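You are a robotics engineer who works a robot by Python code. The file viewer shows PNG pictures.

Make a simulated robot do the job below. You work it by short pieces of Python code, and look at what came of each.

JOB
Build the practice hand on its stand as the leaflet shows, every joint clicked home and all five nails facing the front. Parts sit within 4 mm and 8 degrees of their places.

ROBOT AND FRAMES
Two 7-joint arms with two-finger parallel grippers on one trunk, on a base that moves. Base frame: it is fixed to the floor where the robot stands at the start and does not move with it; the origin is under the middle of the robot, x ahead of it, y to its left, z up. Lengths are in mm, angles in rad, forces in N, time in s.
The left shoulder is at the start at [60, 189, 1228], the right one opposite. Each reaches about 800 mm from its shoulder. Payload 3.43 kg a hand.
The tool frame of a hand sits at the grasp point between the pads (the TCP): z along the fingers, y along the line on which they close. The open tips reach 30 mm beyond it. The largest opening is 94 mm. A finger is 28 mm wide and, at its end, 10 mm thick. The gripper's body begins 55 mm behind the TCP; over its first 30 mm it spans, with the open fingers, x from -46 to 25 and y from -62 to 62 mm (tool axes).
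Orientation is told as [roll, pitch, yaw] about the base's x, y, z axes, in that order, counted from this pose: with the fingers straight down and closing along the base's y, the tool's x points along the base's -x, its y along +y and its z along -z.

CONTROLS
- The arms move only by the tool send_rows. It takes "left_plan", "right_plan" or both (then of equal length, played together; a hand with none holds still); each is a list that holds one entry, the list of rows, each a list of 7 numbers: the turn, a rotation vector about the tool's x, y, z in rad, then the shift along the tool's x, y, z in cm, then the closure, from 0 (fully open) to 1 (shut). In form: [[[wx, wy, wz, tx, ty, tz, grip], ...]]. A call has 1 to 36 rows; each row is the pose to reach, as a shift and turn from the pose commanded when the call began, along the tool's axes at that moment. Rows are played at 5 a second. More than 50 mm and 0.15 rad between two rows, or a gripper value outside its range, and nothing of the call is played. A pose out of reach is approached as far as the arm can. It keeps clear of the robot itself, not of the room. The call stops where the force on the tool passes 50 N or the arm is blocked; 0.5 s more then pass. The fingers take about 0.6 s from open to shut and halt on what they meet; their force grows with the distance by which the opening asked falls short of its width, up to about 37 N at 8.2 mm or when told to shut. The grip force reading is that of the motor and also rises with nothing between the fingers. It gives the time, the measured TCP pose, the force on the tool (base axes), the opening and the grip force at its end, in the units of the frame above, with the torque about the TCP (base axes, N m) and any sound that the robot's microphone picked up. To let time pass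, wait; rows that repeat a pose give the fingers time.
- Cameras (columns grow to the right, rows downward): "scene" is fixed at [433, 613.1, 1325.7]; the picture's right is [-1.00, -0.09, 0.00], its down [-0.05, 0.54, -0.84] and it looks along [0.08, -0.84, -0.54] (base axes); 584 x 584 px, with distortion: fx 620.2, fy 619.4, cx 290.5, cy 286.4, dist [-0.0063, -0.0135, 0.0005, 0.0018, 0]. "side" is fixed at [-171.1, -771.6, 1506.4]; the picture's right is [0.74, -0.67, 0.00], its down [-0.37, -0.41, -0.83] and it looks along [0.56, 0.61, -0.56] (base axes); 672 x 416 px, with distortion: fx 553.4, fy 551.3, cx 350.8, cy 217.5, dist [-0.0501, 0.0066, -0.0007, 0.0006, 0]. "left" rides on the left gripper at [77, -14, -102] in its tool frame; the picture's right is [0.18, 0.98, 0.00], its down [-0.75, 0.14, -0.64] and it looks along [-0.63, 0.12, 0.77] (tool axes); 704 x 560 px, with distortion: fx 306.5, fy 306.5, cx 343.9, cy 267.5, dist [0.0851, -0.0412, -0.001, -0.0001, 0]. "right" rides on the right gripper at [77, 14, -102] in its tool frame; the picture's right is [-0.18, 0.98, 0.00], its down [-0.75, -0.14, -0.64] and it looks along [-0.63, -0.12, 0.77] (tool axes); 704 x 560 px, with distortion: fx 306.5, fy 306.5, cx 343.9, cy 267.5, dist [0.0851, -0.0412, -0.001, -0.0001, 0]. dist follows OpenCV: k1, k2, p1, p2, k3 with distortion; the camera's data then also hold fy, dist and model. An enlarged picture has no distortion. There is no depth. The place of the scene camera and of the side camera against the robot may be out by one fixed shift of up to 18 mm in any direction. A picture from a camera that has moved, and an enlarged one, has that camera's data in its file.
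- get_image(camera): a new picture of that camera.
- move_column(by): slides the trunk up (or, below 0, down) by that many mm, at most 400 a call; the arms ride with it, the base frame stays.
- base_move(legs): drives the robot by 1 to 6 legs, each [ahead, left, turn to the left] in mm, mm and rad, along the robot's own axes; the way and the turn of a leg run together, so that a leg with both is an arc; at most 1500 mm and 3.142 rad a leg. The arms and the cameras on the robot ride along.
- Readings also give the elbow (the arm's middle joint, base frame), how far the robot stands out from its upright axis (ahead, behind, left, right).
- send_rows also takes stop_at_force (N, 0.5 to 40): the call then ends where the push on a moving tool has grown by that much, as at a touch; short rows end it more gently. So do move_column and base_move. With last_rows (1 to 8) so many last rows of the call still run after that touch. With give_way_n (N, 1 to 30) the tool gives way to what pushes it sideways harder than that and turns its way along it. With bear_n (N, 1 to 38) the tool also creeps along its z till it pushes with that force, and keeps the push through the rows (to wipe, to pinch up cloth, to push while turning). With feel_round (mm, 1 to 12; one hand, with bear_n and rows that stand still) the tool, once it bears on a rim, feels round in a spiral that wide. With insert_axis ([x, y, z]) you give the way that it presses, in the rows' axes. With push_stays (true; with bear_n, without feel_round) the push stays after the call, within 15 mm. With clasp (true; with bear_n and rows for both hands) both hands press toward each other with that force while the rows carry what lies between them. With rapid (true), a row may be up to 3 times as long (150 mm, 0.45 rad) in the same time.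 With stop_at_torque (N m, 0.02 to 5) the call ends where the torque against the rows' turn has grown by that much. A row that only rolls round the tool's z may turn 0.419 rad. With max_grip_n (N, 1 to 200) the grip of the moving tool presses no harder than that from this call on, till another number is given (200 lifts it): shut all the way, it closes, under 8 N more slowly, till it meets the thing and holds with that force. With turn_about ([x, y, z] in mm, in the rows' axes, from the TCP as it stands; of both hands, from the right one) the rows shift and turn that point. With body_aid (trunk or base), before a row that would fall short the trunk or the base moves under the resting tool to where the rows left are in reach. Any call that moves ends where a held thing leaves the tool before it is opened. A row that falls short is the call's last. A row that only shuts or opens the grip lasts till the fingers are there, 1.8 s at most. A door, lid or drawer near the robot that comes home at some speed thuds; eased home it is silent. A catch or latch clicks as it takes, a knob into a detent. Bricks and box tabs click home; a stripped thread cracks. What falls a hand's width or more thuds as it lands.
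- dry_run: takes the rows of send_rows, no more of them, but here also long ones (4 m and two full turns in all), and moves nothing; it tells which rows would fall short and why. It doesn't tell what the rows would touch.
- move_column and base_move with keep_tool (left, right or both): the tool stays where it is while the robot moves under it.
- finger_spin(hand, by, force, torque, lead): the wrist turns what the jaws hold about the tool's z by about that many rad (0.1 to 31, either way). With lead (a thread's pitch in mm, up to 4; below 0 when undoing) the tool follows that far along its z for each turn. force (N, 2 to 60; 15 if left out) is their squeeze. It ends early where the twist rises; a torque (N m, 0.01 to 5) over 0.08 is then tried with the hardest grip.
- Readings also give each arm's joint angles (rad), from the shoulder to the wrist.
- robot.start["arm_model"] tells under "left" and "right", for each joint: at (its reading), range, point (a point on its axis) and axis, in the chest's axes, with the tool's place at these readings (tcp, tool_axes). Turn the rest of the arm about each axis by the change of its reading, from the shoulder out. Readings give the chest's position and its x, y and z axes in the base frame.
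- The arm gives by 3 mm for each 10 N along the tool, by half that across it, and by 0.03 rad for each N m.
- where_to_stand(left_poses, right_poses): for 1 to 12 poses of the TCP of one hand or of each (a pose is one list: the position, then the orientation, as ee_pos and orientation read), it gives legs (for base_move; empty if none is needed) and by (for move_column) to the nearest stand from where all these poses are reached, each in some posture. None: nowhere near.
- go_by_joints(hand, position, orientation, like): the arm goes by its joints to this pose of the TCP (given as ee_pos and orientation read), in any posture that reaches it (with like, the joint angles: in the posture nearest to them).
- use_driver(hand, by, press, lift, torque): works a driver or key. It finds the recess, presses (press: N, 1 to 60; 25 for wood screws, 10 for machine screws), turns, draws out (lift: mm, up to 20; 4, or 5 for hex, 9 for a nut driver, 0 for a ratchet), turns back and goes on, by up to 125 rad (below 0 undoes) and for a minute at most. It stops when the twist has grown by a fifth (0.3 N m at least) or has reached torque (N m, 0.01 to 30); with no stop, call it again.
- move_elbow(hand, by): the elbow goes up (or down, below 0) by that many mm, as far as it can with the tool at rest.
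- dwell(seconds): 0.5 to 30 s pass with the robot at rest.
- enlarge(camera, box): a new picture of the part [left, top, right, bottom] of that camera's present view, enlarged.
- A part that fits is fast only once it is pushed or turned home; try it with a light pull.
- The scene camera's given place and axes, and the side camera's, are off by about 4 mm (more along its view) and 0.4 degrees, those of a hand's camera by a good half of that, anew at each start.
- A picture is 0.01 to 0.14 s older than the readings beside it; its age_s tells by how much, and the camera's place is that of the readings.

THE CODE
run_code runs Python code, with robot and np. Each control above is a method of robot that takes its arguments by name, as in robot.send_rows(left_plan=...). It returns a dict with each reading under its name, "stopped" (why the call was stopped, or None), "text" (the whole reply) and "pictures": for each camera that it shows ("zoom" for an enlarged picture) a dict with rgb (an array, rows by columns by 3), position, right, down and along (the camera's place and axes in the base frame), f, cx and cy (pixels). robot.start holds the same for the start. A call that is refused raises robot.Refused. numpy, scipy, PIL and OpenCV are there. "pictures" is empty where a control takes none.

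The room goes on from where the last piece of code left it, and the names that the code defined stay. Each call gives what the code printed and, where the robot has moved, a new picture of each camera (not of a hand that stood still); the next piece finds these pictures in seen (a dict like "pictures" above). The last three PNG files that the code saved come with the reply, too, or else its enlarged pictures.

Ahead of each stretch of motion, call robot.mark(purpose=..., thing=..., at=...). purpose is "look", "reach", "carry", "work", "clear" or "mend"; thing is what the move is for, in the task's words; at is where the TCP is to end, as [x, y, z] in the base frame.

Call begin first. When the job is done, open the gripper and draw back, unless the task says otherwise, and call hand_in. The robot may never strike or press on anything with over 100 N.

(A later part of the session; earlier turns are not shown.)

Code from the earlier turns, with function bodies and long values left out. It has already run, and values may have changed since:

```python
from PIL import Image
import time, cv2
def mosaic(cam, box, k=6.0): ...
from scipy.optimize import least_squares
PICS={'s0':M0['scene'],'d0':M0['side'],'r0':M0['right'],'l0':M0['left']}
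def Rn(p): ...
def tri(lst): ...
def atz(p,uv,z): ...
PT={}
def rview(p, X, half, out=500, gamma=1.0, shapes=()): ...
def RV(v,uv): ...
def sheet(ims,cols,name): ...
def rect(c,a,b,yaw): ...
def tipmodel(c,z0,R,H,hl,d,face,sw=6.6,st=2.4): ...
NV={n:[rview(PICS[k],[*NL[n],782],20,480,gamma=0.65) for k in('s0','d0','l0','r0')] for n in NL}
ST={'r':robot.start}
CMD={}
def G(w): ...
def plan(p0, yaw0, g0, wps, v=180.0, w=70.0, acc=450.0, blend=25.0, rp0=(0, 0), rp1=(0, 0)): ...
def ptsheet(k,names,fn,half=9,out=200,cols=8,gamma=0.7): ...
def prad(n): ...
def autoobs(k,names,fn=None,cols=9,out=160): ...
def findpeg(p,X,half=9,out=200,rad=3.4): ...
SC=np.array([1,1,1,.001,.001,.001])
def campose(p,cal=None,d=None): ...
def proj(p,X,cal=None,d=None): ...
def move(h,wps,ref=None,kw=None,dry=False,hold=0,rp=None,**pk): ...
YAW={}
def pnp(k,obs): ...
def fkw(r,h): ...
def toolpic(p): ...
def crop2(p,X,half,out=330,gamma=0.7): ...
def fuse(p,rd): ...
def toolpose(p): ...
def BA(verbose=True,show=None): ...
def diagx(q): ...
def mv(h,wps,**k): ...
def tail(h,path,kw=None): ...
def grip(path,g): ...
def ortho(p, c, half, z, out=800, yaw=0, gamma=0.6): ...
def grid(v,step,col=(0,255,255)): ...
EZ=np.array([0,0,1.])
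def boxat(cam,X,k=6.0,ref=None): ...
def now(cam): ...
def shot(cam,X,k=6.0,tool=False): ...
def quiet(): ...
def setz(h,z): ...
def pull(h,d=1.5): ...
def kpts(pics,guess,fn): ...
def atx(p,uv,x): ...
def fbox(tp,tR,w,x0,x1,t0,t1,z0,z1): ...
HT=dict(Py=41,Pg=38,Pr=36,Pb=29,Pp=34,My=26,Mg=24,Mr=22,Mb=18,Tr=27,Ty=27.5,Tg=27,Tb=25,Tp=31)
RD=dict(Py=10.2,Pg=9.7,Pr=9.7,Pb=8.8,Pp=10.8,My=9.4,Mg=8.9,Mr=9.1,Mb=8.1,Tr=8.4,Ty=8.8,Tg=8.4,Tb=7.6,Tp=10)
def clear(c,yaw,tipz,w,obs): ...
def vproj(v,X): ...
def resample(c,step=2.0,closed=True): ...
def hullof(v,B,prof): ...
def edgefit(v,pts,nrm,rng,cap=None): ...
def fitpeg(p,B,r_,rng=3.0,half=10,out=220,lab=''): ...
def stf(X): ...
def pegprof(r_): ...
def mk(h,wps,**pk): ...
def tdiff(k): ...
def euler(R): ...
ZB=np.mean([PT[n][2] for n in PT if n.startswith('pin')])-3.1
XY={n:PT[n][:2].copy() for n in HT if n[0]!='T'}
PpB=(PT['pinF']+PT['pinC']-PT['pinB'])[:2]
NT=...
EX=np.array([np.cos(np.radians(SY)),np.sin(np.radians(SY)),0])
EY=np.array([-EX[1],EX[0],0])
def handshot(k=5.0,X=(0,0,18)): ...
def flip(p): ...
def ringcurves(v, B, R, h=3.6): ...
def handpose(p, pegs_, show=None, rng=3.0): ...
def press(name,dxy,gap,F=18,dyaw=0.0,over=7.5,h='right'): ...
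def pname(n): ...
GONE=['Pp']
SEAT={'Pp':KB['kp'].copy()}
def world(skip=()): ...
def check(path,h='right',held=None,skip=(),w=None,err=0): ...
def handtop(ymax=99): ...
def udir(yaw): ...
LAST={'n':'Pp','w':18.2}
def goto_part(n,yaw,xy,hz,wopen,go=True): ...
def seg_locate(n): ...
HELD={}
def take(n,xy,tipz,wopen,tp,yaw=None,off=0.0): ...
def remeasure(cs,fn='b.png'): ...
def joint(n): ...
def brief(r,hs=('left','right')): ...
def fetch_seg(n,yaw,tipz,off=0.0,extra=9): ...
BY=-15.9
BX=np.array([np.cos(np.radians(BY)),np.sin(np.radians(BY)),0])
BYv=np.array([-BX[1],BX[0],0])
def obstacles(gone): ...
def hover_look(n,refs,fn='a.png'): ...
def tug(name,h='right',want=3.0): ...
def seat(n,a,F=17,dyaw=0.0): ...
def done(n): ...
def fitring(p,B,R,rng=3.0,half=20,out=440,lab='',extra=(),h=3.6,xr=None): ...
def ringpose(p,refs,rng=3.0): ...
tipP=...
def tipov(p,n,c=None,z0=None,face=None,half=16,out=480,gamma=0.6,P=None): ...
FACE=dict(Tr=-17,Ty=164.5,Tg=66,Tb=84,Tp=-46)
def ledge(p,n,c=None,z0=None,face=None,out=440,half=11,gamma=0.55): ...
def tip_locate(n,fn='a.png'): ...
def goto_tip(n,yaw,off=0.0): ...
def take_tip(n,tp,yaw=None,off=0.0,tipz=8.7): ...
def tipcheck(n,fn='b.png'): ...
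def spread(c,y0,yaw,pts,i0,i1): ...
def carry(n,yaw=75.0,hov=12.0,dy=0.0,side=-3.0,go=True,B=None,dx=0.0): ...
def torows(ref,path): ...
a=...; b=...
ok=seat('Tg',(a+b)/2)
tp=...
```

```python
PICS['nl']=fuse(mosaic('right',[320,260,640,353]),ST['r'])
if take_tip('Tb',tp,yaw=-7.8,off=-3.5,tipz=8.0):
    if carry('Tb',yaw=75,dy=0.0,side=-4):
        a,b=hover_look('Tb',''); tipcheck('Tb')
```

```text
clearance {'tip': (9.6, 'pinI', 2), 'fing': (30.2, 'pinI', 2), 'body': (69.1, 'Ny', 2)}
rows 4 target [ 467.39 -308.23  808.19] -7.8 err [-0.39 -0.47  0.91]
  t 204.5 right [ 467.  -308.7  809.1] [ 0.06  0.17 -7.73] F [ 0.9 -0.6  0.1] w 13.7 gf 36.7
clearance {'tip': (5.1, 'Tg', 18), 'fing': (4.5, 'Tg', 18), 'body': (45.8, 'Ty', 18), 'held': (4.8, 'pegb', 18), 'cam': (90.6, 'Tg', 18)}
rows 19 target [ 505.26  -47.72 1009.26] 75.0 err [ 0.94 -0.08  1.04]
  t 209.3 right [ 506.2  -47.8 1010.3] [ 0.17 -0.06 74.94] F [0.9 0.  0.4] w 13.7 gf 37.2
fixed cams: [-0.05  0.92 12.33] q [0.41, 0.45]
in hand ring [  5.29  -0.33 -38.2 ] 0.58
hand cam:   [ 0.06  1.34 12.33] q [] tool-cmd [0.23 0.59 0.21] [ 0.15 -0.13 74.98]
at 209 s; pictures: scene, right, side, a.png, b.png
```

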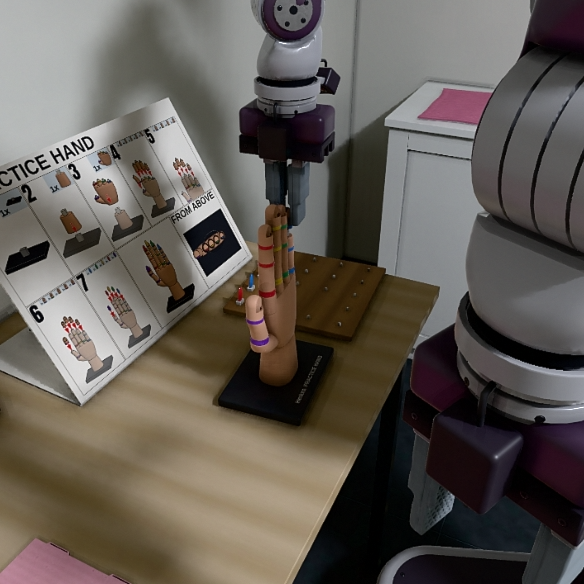

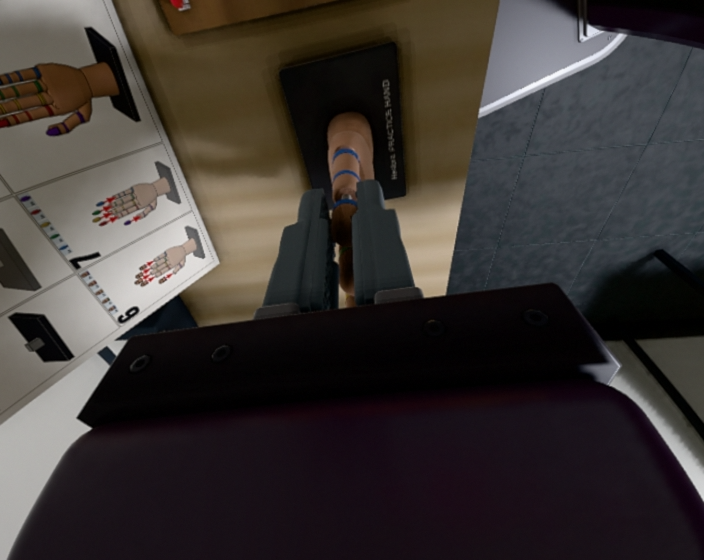

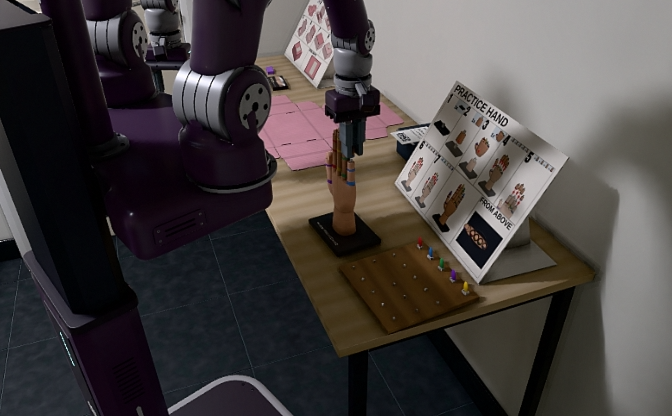

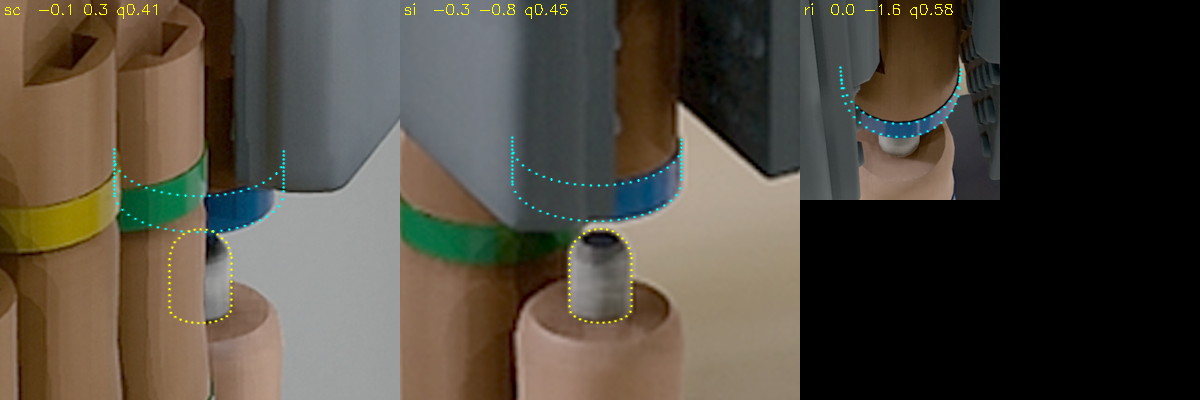

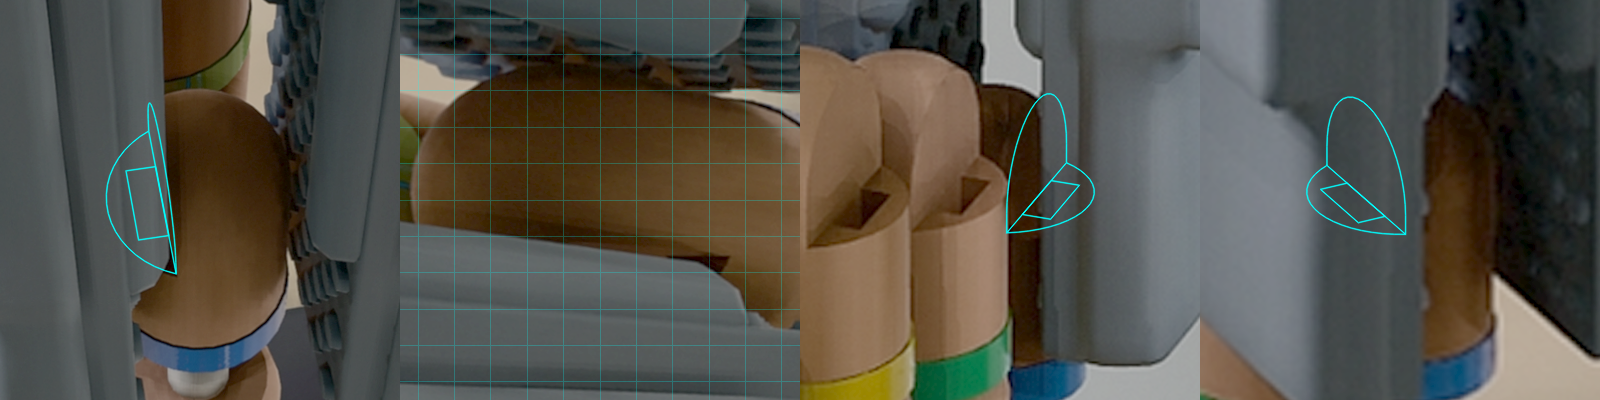

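```python
B=HELD['B']; Bh=B+[0,0,12.2]+1.5*EY+0.4*EX
vs=[fitring(HELD['vs'][0]['p'],Bh,RD['Tb'],rng=1.5,half=14,out=400,xr=(2.5,12),extra=[(B,2.8)]),fitring(HELD['vs'][1]['p'],Bh,RD['Tb'],rng=1.5,half=14,out=400,xr=(2.5,12),extra=[(B,2.8)])]
X=tri([(v['p'],v['uv']) for v in vs]); a=stf(X)-stf(B); print(a)
ph=HELD['ph']; (tp,tR),v2=ringpose(ph,[(SEAT['Mb'],RD['Mb'])],rng=2)
b=stf(atz(ph,proj(flip(ph),HELD['Xi']),X[2]))-stf(B); print(b)
sheet(vs+[cv2.resize(v2[0]['im'],(400,400))],3,'a.png')
```

```text
[ 0.32  1.5  12.15]
[ 0.42  1.65 12.15]
at 209 s; pictures: a.png
```

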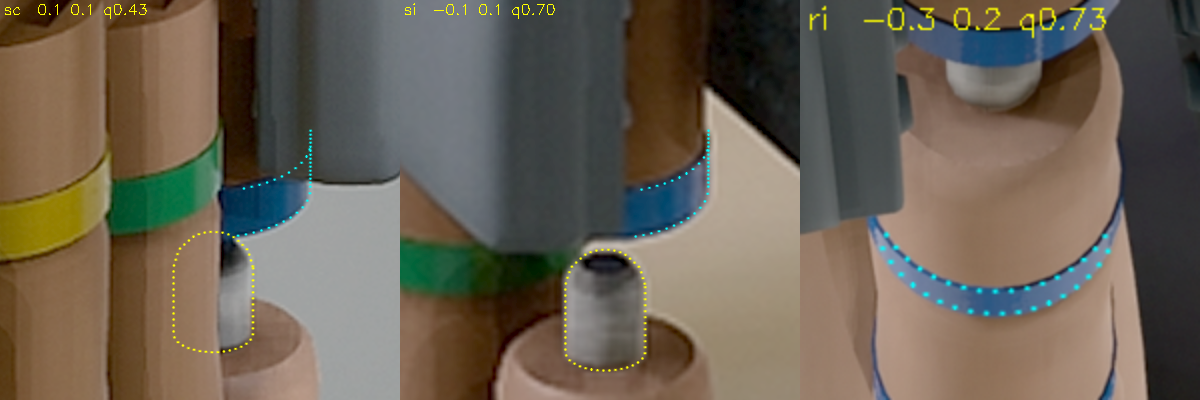

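```python
ok=seat('Tb',(a+b)/2); joint('Tb'); print(ok)
pn={n:[shot('scene',NT[n]-[0,0,14]),shot('side',NT[n]-[0,0,14])] for n in('Np','Nr')}
sheet([rview(pn['Np'][0],NT['Np']-[0,0,15],18,500,gamma=0.6),rview(pn['Np'][1],NT['Np']-[0,0,15],18,500,gamma=0.6),rview(PICS['r7'],NT['Np']-[0,0,15],18,500,gamma=0.6),
       rview(pn['Nr'][0],NT['Nr']-[0,0,15],18,500,gamma=0.6),rview(PICS['nl'],NT['Nr']-[0,0,15],18,500,gamma=0.6),rview(PICS['l4'],NT['Nr']-[0,0,15],18,500,gamma=0.6)],3,'a.png')
lf=mosaic('scene',[60,255,157,352]); Image.fromarray(lf['rgb']).resize((900,900),Image.BICUBIC).save('b.png')
```

```text
rows 5 target [504.5  -49.15 987.12] 75.0 err [ 2.1  -0.35 10.58]
  t 211.0 right [506.6 -49.5 997.7] [ 0.06  0.06 74.94] F [ 0.3 -1.3  2. ] w 13.7 gf 36.9
  | heard: snap | stopped in row 5 (right hand): the force on the tool changed by as much as was asked; the commanded pose now l
sank 12.6 of 12.1, snap True
rows 3 target [504.5  -49.15 998.97] 75.0 err [ 2.1  -0.15 -1.17]
  t 211.6 right [506.6 -49.3 997.8] [ 0.17  0.06 74.94] F [ 0.1  0.4 -4.3] w 13.7 gf 36.9
TUG 1.9 mm asked, rose 0.1, Fz -4.3
True
at 212 s; pictures: scene, right, side, c.png, a.png, b.png
```

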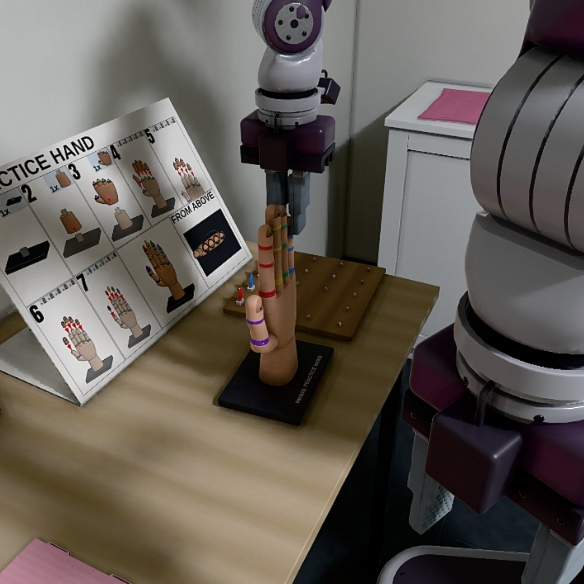

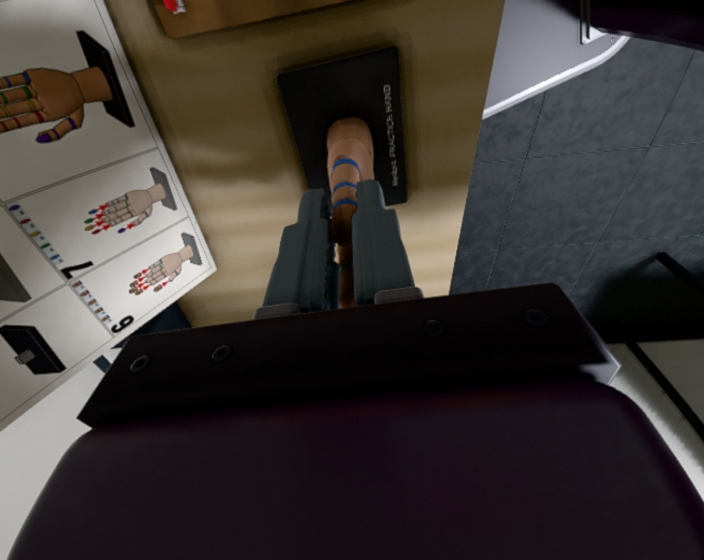

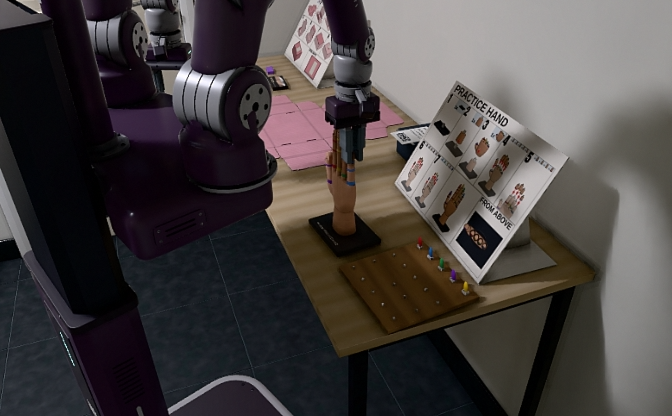

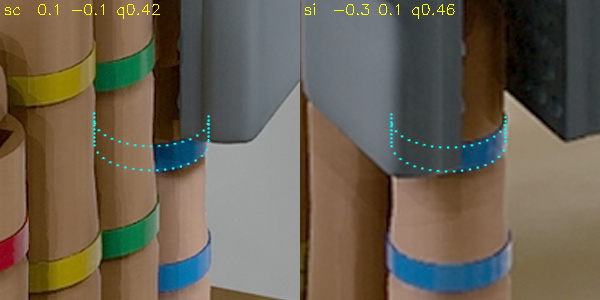

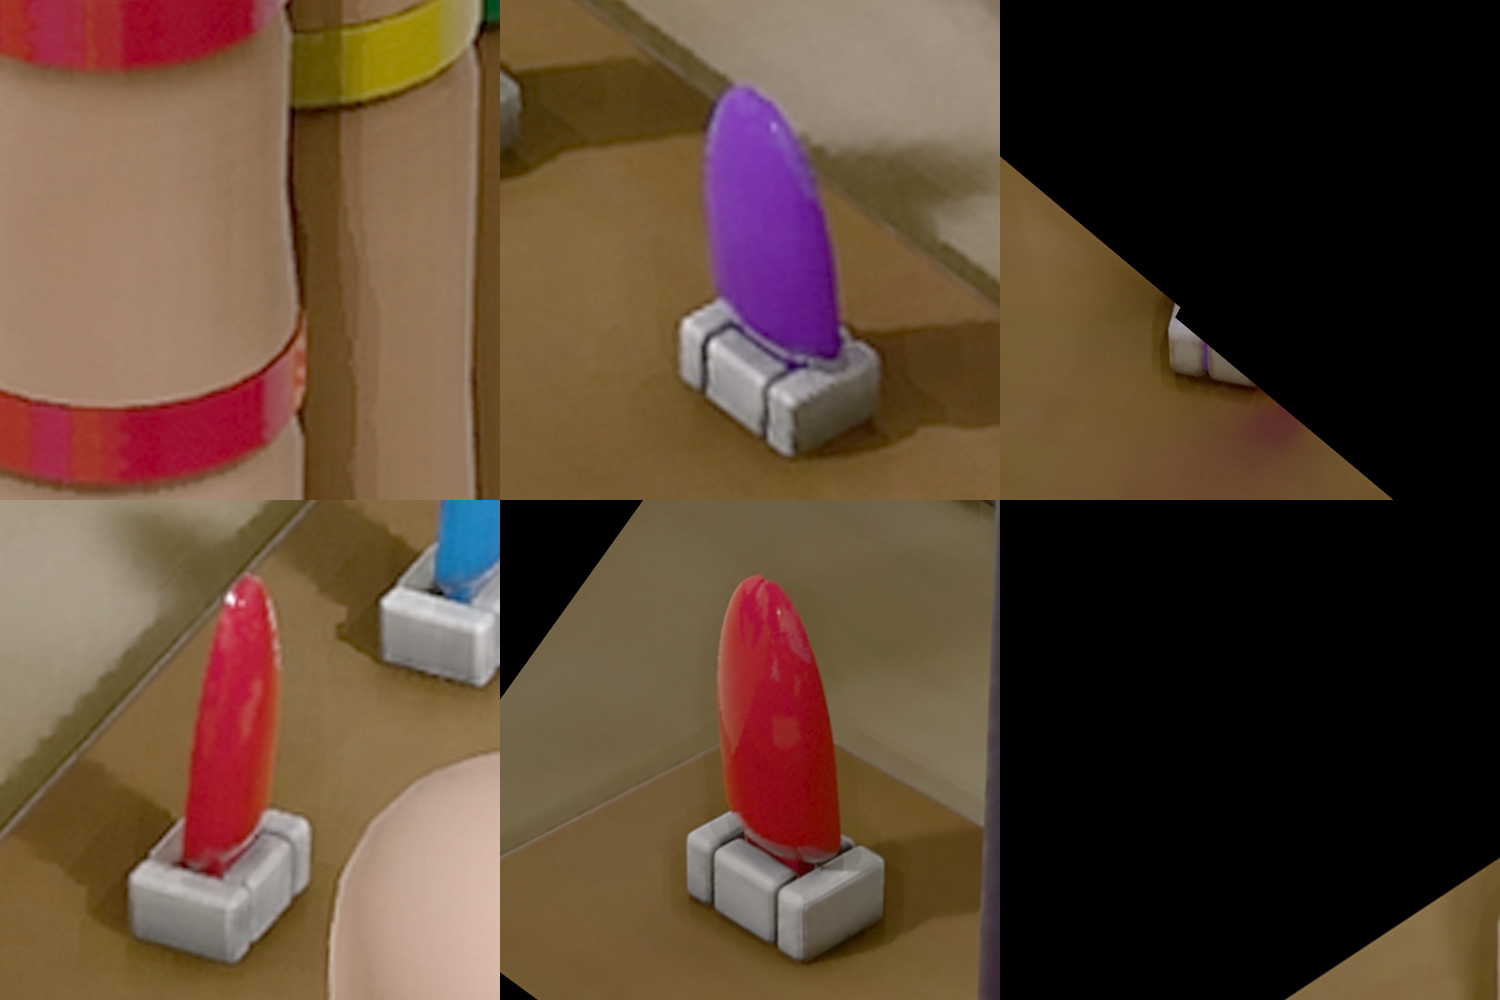

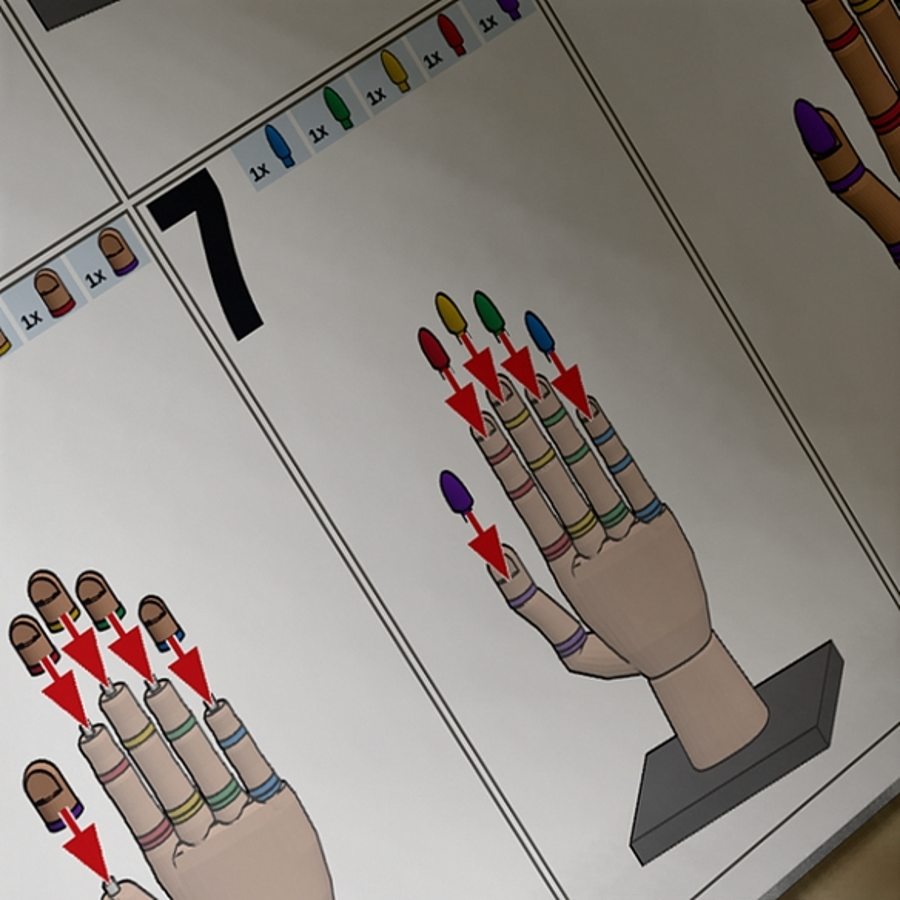

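```python
hr=tri([RV(NV['Nr'][0],(207.5,322)),RV(NV['Nr'][1],(266.5,316.5)),RV(NV['Nr'][3],(258,290))])
hp_=tri([RV(NV['Np'][0],(207,330.5)),RV(NV['Np'][1],(267,315.5)),RV(NV['Np'][3],(248.5,286.5))])
print(hr,hp_,np.linalg.norm(hr-hp_),np.degrees(np.arctan2(*(hr-hp_)[[1,0]])),ZB)
HO={n:hr+(hp_-hr)*i/3 for i,n in enumerate(['Nr','Nb','Ng','Np','Ny'])}
for n in HO: print(n,HO[n],'top rel',(NT[n]-HO[n])@np.array([BX,BYv,EZ]).T)
CUT=dict(p=5.25,r=3.75,y=4.1,g=3.7,b=2.95)
def tipfull(n,c=None,face=165,z0=None):
    R,H,hl,d,_=tipP[n]; b=SEAT[n] if c is None else c
    return tipmodel(b[:2],b[2],R,H,16.0,CUT[n[1]],np.radians(face),sw=6.55,st=2.5)[1:]
TPIC={}
ims=[]
for cam in('scene','side'):
    for n in('Tp','Tr','Ty'):
        p=TPIC[cam,n]=shot(cam,SEAT[n]+[0,0,20]); ims.append(rview(p,SEAT[n]+[0,0,20],15,520,gamma=0.6,shapes=tipfull(n)+[[SEAT[n]+[0,0,HT[n]]]]))
sheet(ims,3,'a.png')
```

```text
[ 592.32 -171.53  775.92] [ 558.46 -289.8   775.51] 123.01896046952888 74.02625447778794 769.9880747110111
Nr [ 592.32 -171.53  775.92] top rel [-2.63  0.42 24.43]
Nb [ 581.03 -210.96  775.78] top rel [-2.37  0.39 24.36]
Ng [ 569.75 -250.38  775.64] top rel [-2.28  0.35 24.57]
Np [ 558.46 -289.8   775.51] top rel [-2.52  0.55 25.16]
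Ny [ 547.18 -329.23  775.37] top rel [-2.45  0.66 25.34]
at 212 s; pictures: a.png
```

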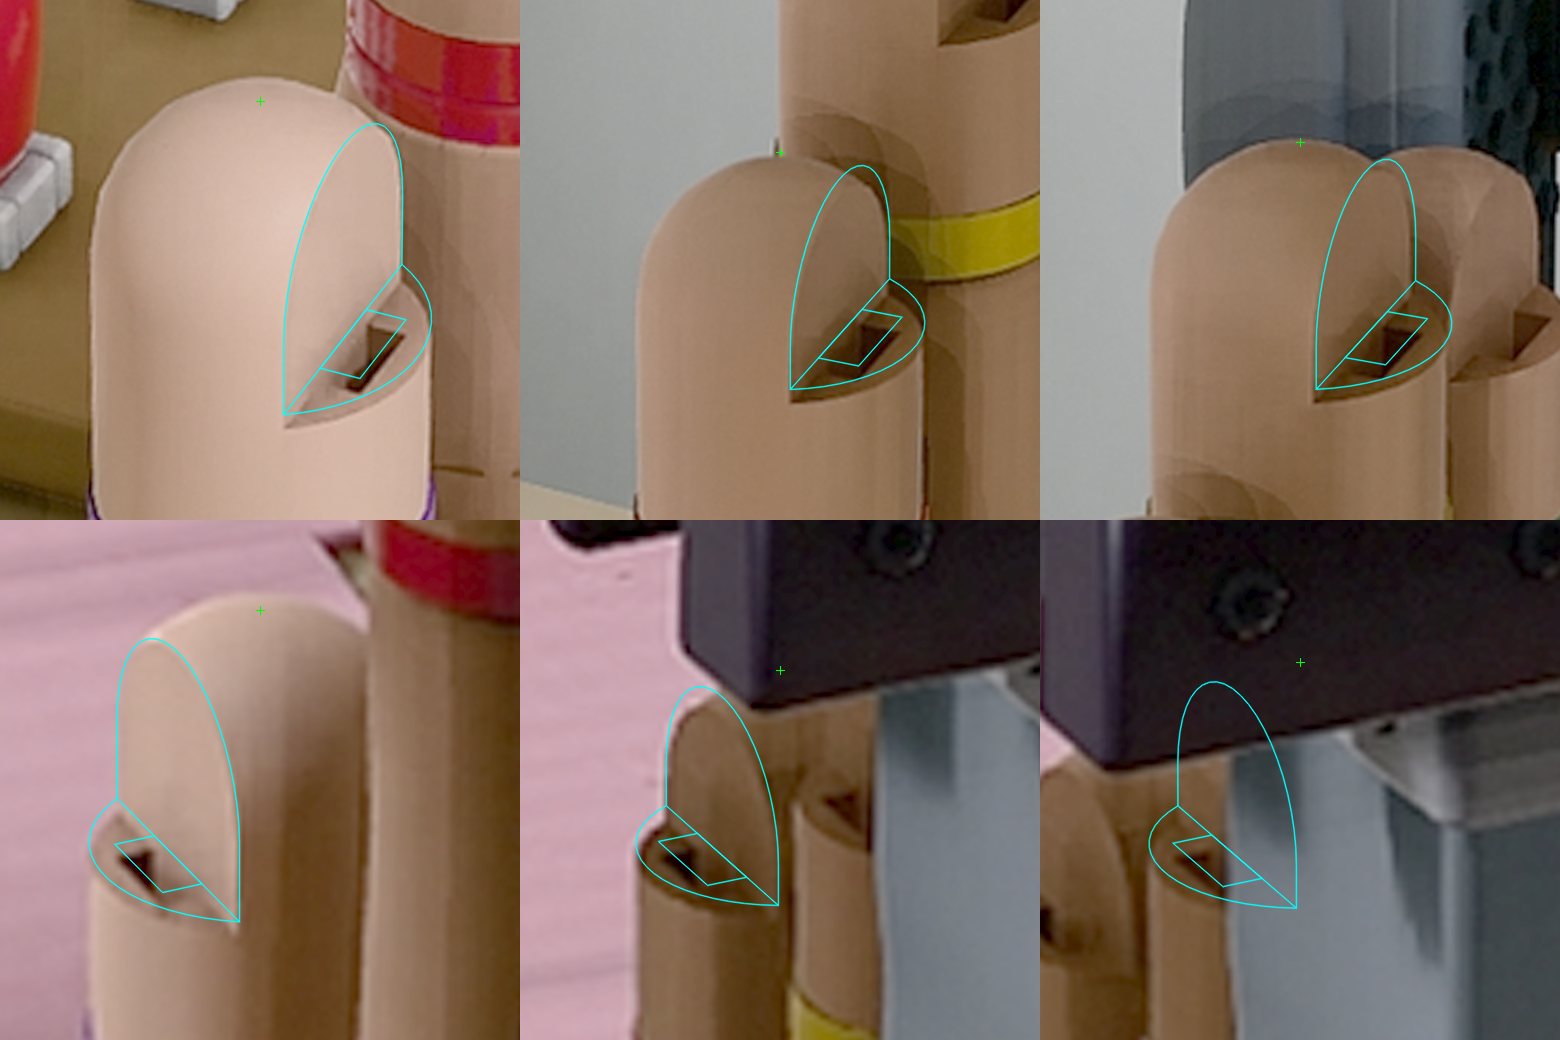

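```python
HT.update(Tr=26,Ty=27,Tg=26.3,Tb=24,Tp=31)
PT['pinPg']=np.r_[XY['Pg'],PT['pinG'][2]]; PT['pinPr']=np.r_[XY['Pr'],PT['pinG'][2]]; PT['pinPp']=np.r_[PpB,PT['pinG'][2]]
def pinpose(fn='a.png',box=(250,0,560,290)):
    p=fuse(mosaic('right',list(box),k=4.0),ST['r']); PICS['tmp']=p
    ob,ims=autoobs('tmp',[n for n in PT if n.startswith('pin')],out=160)
    X=np.array([PT[n] for n in ob]); uv=np.array(list(ob.values()))
    s=least_squares(lambda x:np.r_[((proj(p,X,None,x*SC)-uv)/1.5).ravel(),x[:3]/1.0,x[3:]/1.5],np.zeros(6),loss='soft_l1',f_scale=1.5); p['d']=s.x*SC
    tp,tR=toolpose(p); print(list(ob),'res',(s.fun[:-6]*1.5).std().round(2),'tool-cmd',stf(tp)-stf(CMD['right'][0]),euler(tR)); return p,tp,tR
def holder(n):
    c=HO[n]; y=np.radians(BY); return [rect(c,6.1,4.1,y),[NT[n]]]
def goto_nail(n,off):
    xy=(HO[n]-0.5*BX+off*BYv)[:2]
    if not goto_part(n,74.1,xy,NT[n][2]+6+30.2,17): return None
    p,tp,tR=pinpose()
    ph=shot('right',HO[n]+[0,0,10]); ph['d']=p['d']; sd_=shot('side',HO[n]+[0,0,20])
    fb=fbox(tp,tR,17,-14,14,1,10.4,30.2,8)
    sheet([rview(ph,HO[n]+[0,0,10],16,520,gamma=0.6,shapes=holder(n)),rview(sd_,HO[n]+[0,0,22],30,520,gamma=0.6,shapes=holder(n)+fb)],2,'a.png')
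    return tp
tp=goto_nail('Np',0)
```

```text
clearance {'tip': (4.4, 'Tb', 0), 'fing': (8.5, 'Tg', 0), 'body': (37.5, 'Ty', 0), 'cam': (85.5, 'Tg', 0)}
rows 13 target [ 557.98 -289.67  836.86] 74.1 err [ 2.12  0.97 -0.36]
  t 216.5 right [ 560.1 -288.7  836.5] [-0.34  0.06 74.26] F [ 0.9  0.1 -0.8] w 16.7 gf 0.2
['pinG', 'pinI', 'pinPg', 'pinPr', 'pinPp'] res 0.53 tool-cmd [-0.15  1.28 -2.02] [-0.32  0.   74.26]
at 217 s; pictures: scene, right, side, a.png
```

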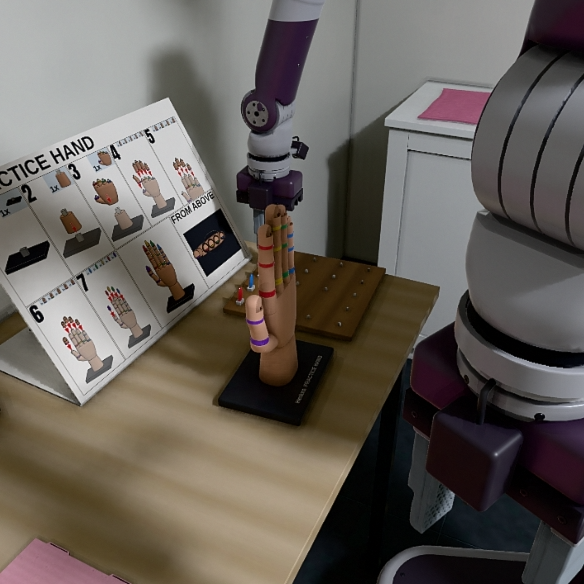

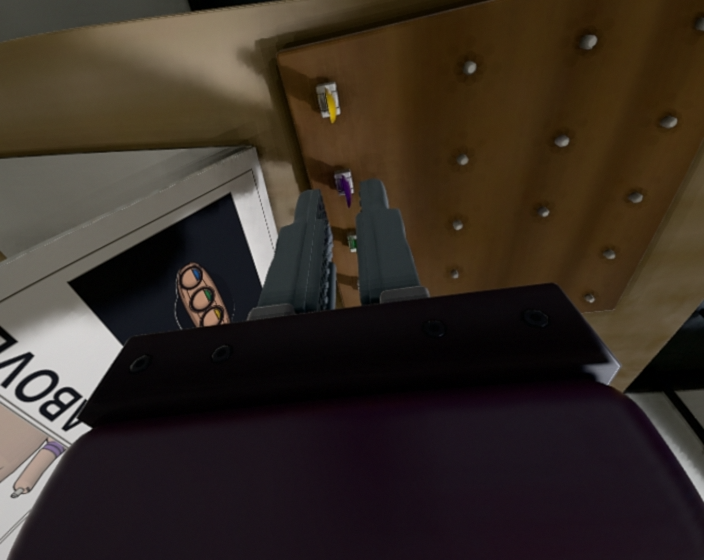

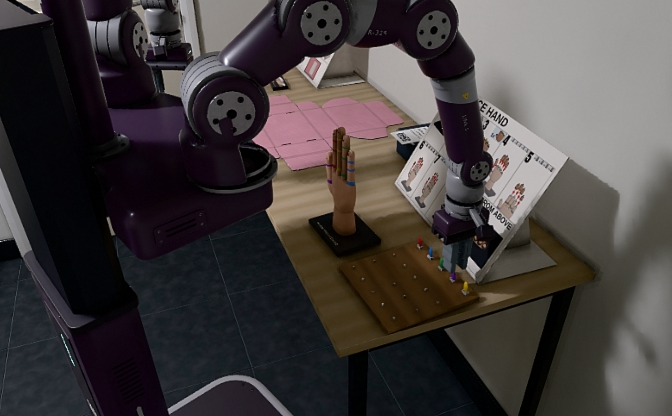

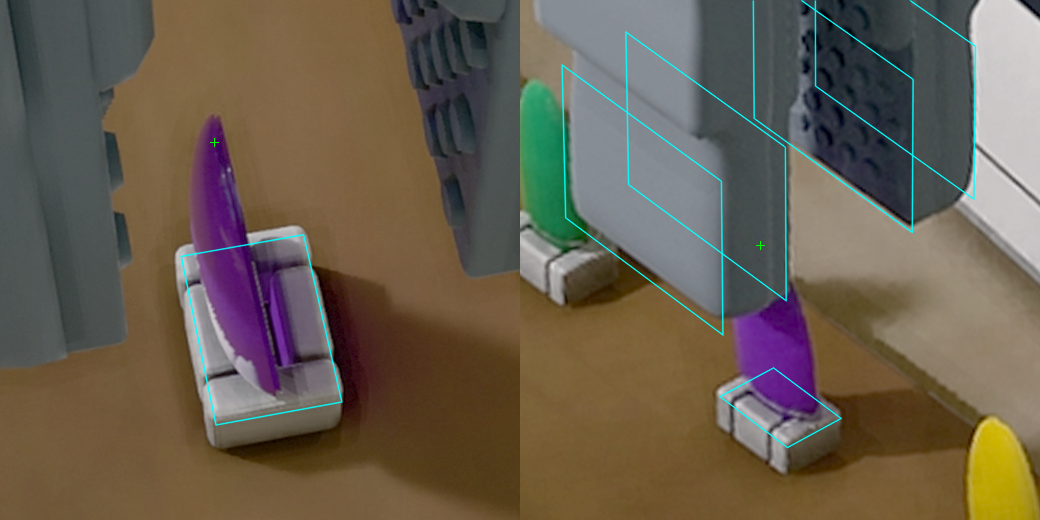

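```python
def lower_nail(n,tp,depth,off,k=(0.7,0.7,1.0)):
    c=CMD['right'][0]; CMD['right']=(c+(tp-c)*k,CMD['right'][1]); xy=(HO[n]-0.6*BX+off*BYv)[:2]; z=NT[n][2]-depth+30.2
    robot.mark(purpose='reach',thing=pname(n),at=[float(xy[0]),float(xy[1]),float(z)])
    path=mk('right',[([xy[0],xy[1],CMD['right'][0][2]-3],74.1,G(16),40),([xy[0],xy[1],z],74.1,G(14),40)],blend=2)
    tail('right',path); p,tp,tR=pinpose()
    print('depth %.2f'%(NT[n][2]-(tp[2]-30.2)),'tool rel holder',(tp-HO[n])@np.array([BX,BYv,EZ]).T); return tp
tp=lower_nail('Np',tp,6.3,0)
```

```text
rows 2 target [ 557.89 -289.64  824.56] 74.1 err [ 1.61 -0.26  1.14]
  t 217.3 right [ 559.5 -289.9  825.7] [-0.23  0.06 74.26] F [-0.7  0.4 -0.1] w 13.9 gf 0.0
['pinG', 'pinI', 'pinPg', 'pinPr', 'pinPp'] res 0.48 tool-cmd [-0.21  0.09  0.68] [-0.13 -0.03 74.26]
depth 5.62 tool rel holder [-0.81  0.08 49.74]
at 217 s; pictures: scene, right, side, 610_zoom.png, 611_zoom.png, 612_zoom.png
```

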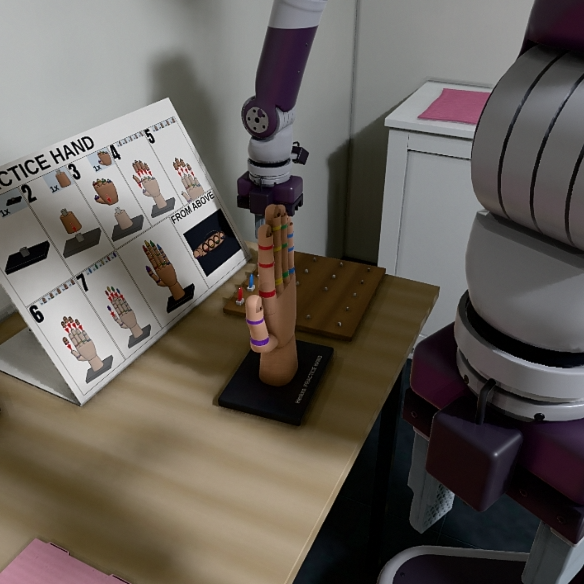

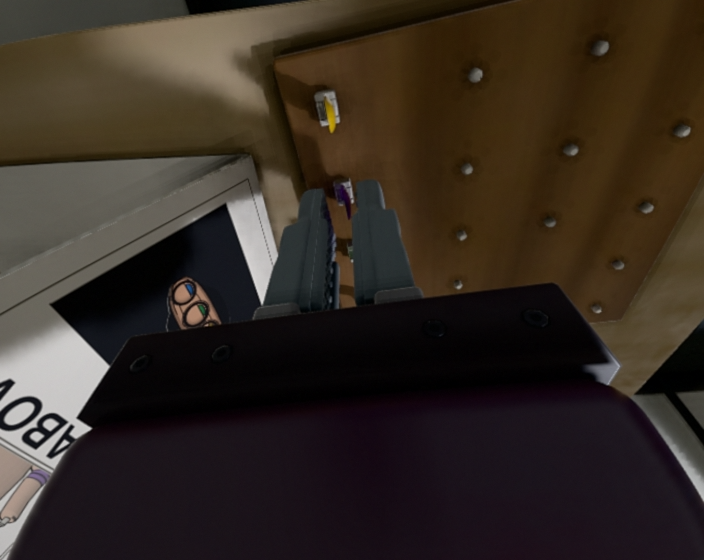

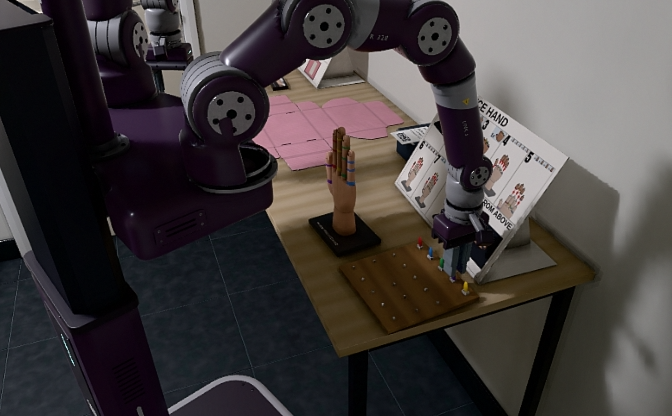

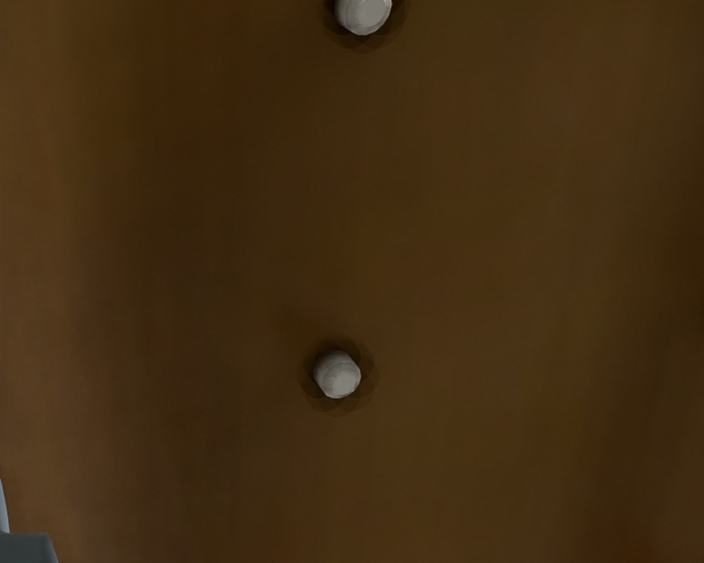

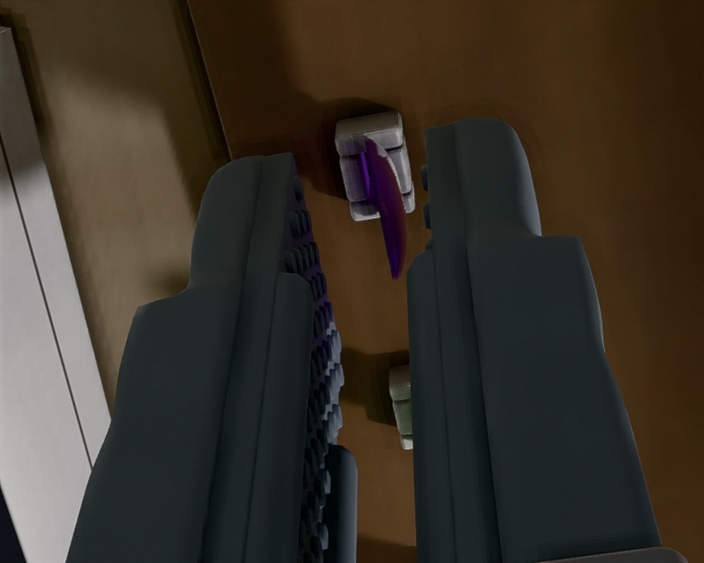

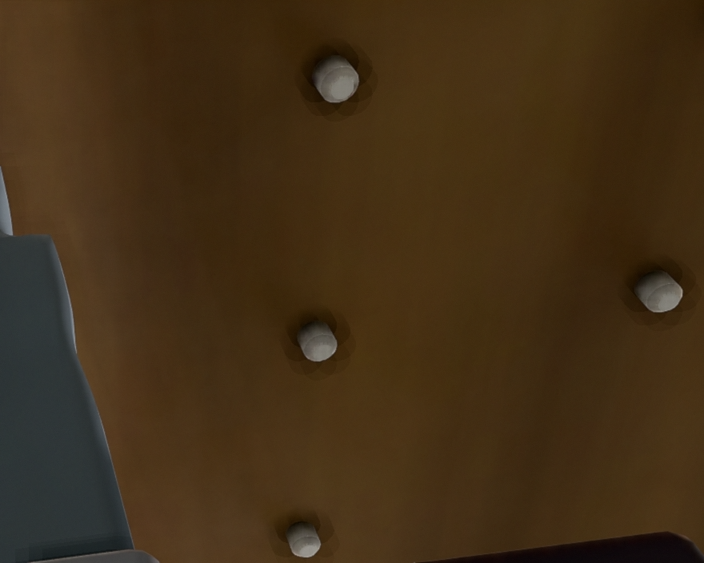

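```python
for n,l in dict(Nr=[(1,(305,322)),(3,(316,290))],Np=[(1,(319,323)),(3,(327,270))]).items():
    X=tri([RV(NV[n][i],uv) for i,uv in l]); print(n,X,(X-HO[n])@np.array([BX,BYv,EZ]).T)
for n,l in dict(Nr=[(0,(176,333)),(2,(162,295))],Np=[(0,(174,338)),(2,(152,317))]).items():
    X=tri([RV(NV[n][i],uv) for i,uv in l]); print(n,X,(X-HO[n])@np.array([BX,BYv,EZ]).T)
print('fingertips',tp[2]-30.2)
```

```text
Nr [ 590.71 -176.94  778.83] [-0.07 -5.64  2.91]
Np [ 556.63 -296.24  778.92] [-0.   -6.69  3.41]
Nr [ 593.86 -166.08  778.08] [-0.01  5.66  2.16]
Np [ 560.38 -282.93  778.67] [-0.04  7.13  3.17]
fingertips 795.0459027437246
at 217 s; pictures: none, as the robot has not moved
```

```python
def shut_nail(n,tp,off):
    c=CMD['right'][0]; r=tail('right',[(c,[0,0,YAW['right']],1.0)])
    GONE.append(n); HELD.clear(); HELD.update(n=n,off=off,dz=tp[2]-770.5,tp0=tp.copy()); LAST.update(n=n,w=r['right_gripper_width']); return r
r=shut_nail('Np',tp,0)
ph=shot('right',HO['Np']+[0,0,8]); sd_=shot('side',HO['Np']+[0,0,14])
sheet([rview(ph,HO['Np']+[0,0,8],14,520,gamma=0.55),rview(sd_,HO['Np']+[0,0,12],18,520,gamma=0.6,shapes=holder('Np'))],2,'a.png')
```

```text
rows 1 target [ 557.89 -289.64  824.56] 74.1 err [ 1.21 -0.26  1.04]
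  t 218.0 right [ 559.1 -289.9  825.6] [ 0.    0.   74.26] F [-1.4 -1.1  0.2] w 0.0 gf 37.0
at 218 s; pictures: scene, right, side, a.png
```

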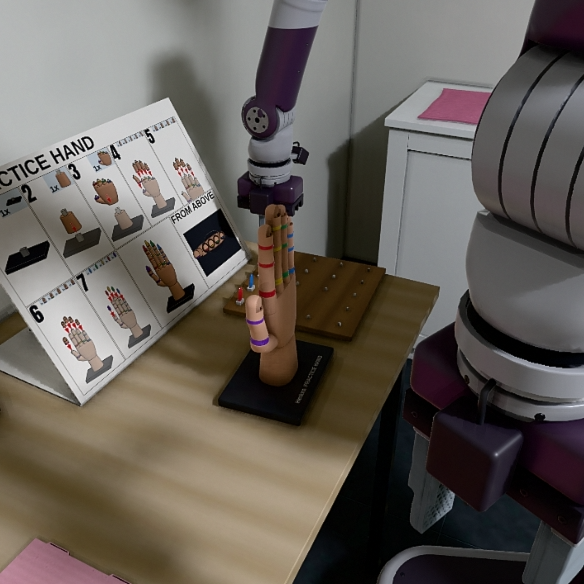

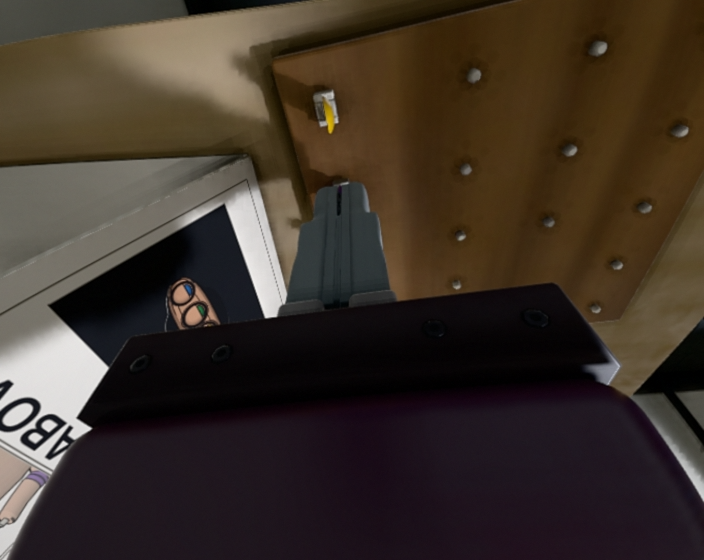

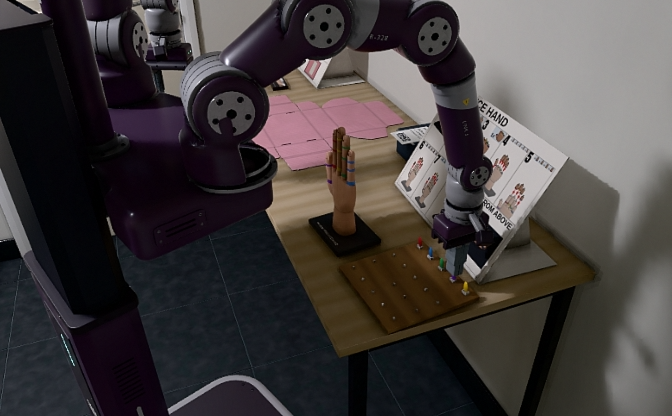

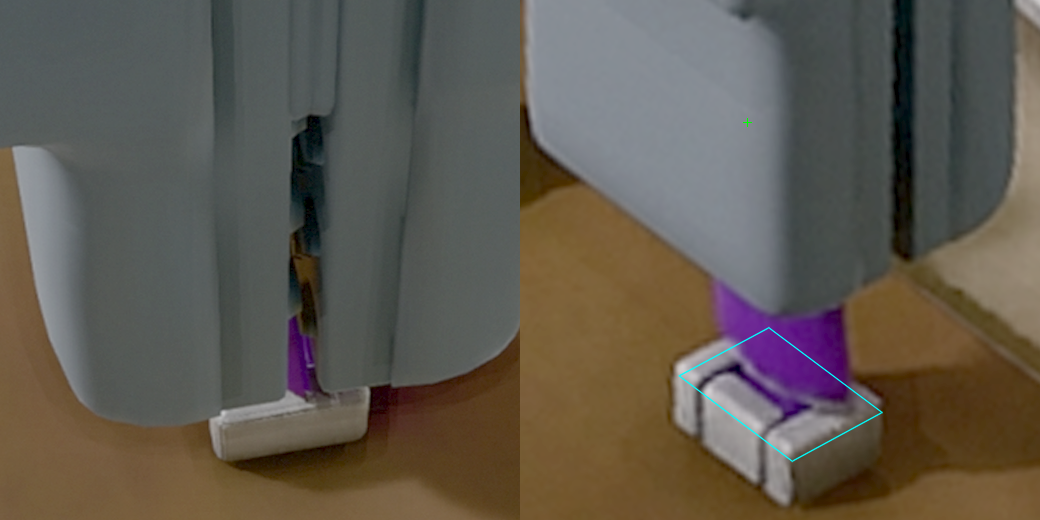

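```python
c=CMD['right'][0].copy(); SLOT={k:SEAT['T'+k]-(CUT[k]+1.25)*EX+[0,0,15.0] for k in 'prygb'}
robot.mark(purpose='carry',thing=pname('Np'),at=[float(x) for x in SLOT['p']+[0,0,47]])
r=tail('right',mk('right',[(c+[0,0,18],None,1.0,35)]))
ph=shot('right',HO['Np']+[0,0,18]); sd_=shot('side',HO['Np']+[0,0,18])
sheet([rview(ph,HO['Np']+[0,0,18],14,520,gamma=0.55),rview(sd_,HO['Np']+[0,0,18],20,520,gamma=0.6,shapes=holder('Np'))],2,'a.png')
```

```text
rows 3 target [ 557.89 -289.64  842.56] 74.1 err [0.61 1.14 2.84]
  t 219.4 right [ 558.5 -288.5  845.4] [-0.11  0.   74.26] F [-1.5 -0.2  0.2] w 0.3 gf 28.2
  | stopped in row 3 (right hand): the held thing left the tool; the commanded pose is now the measured one
at 219 s; pictures: scene, right, side, a.png
```

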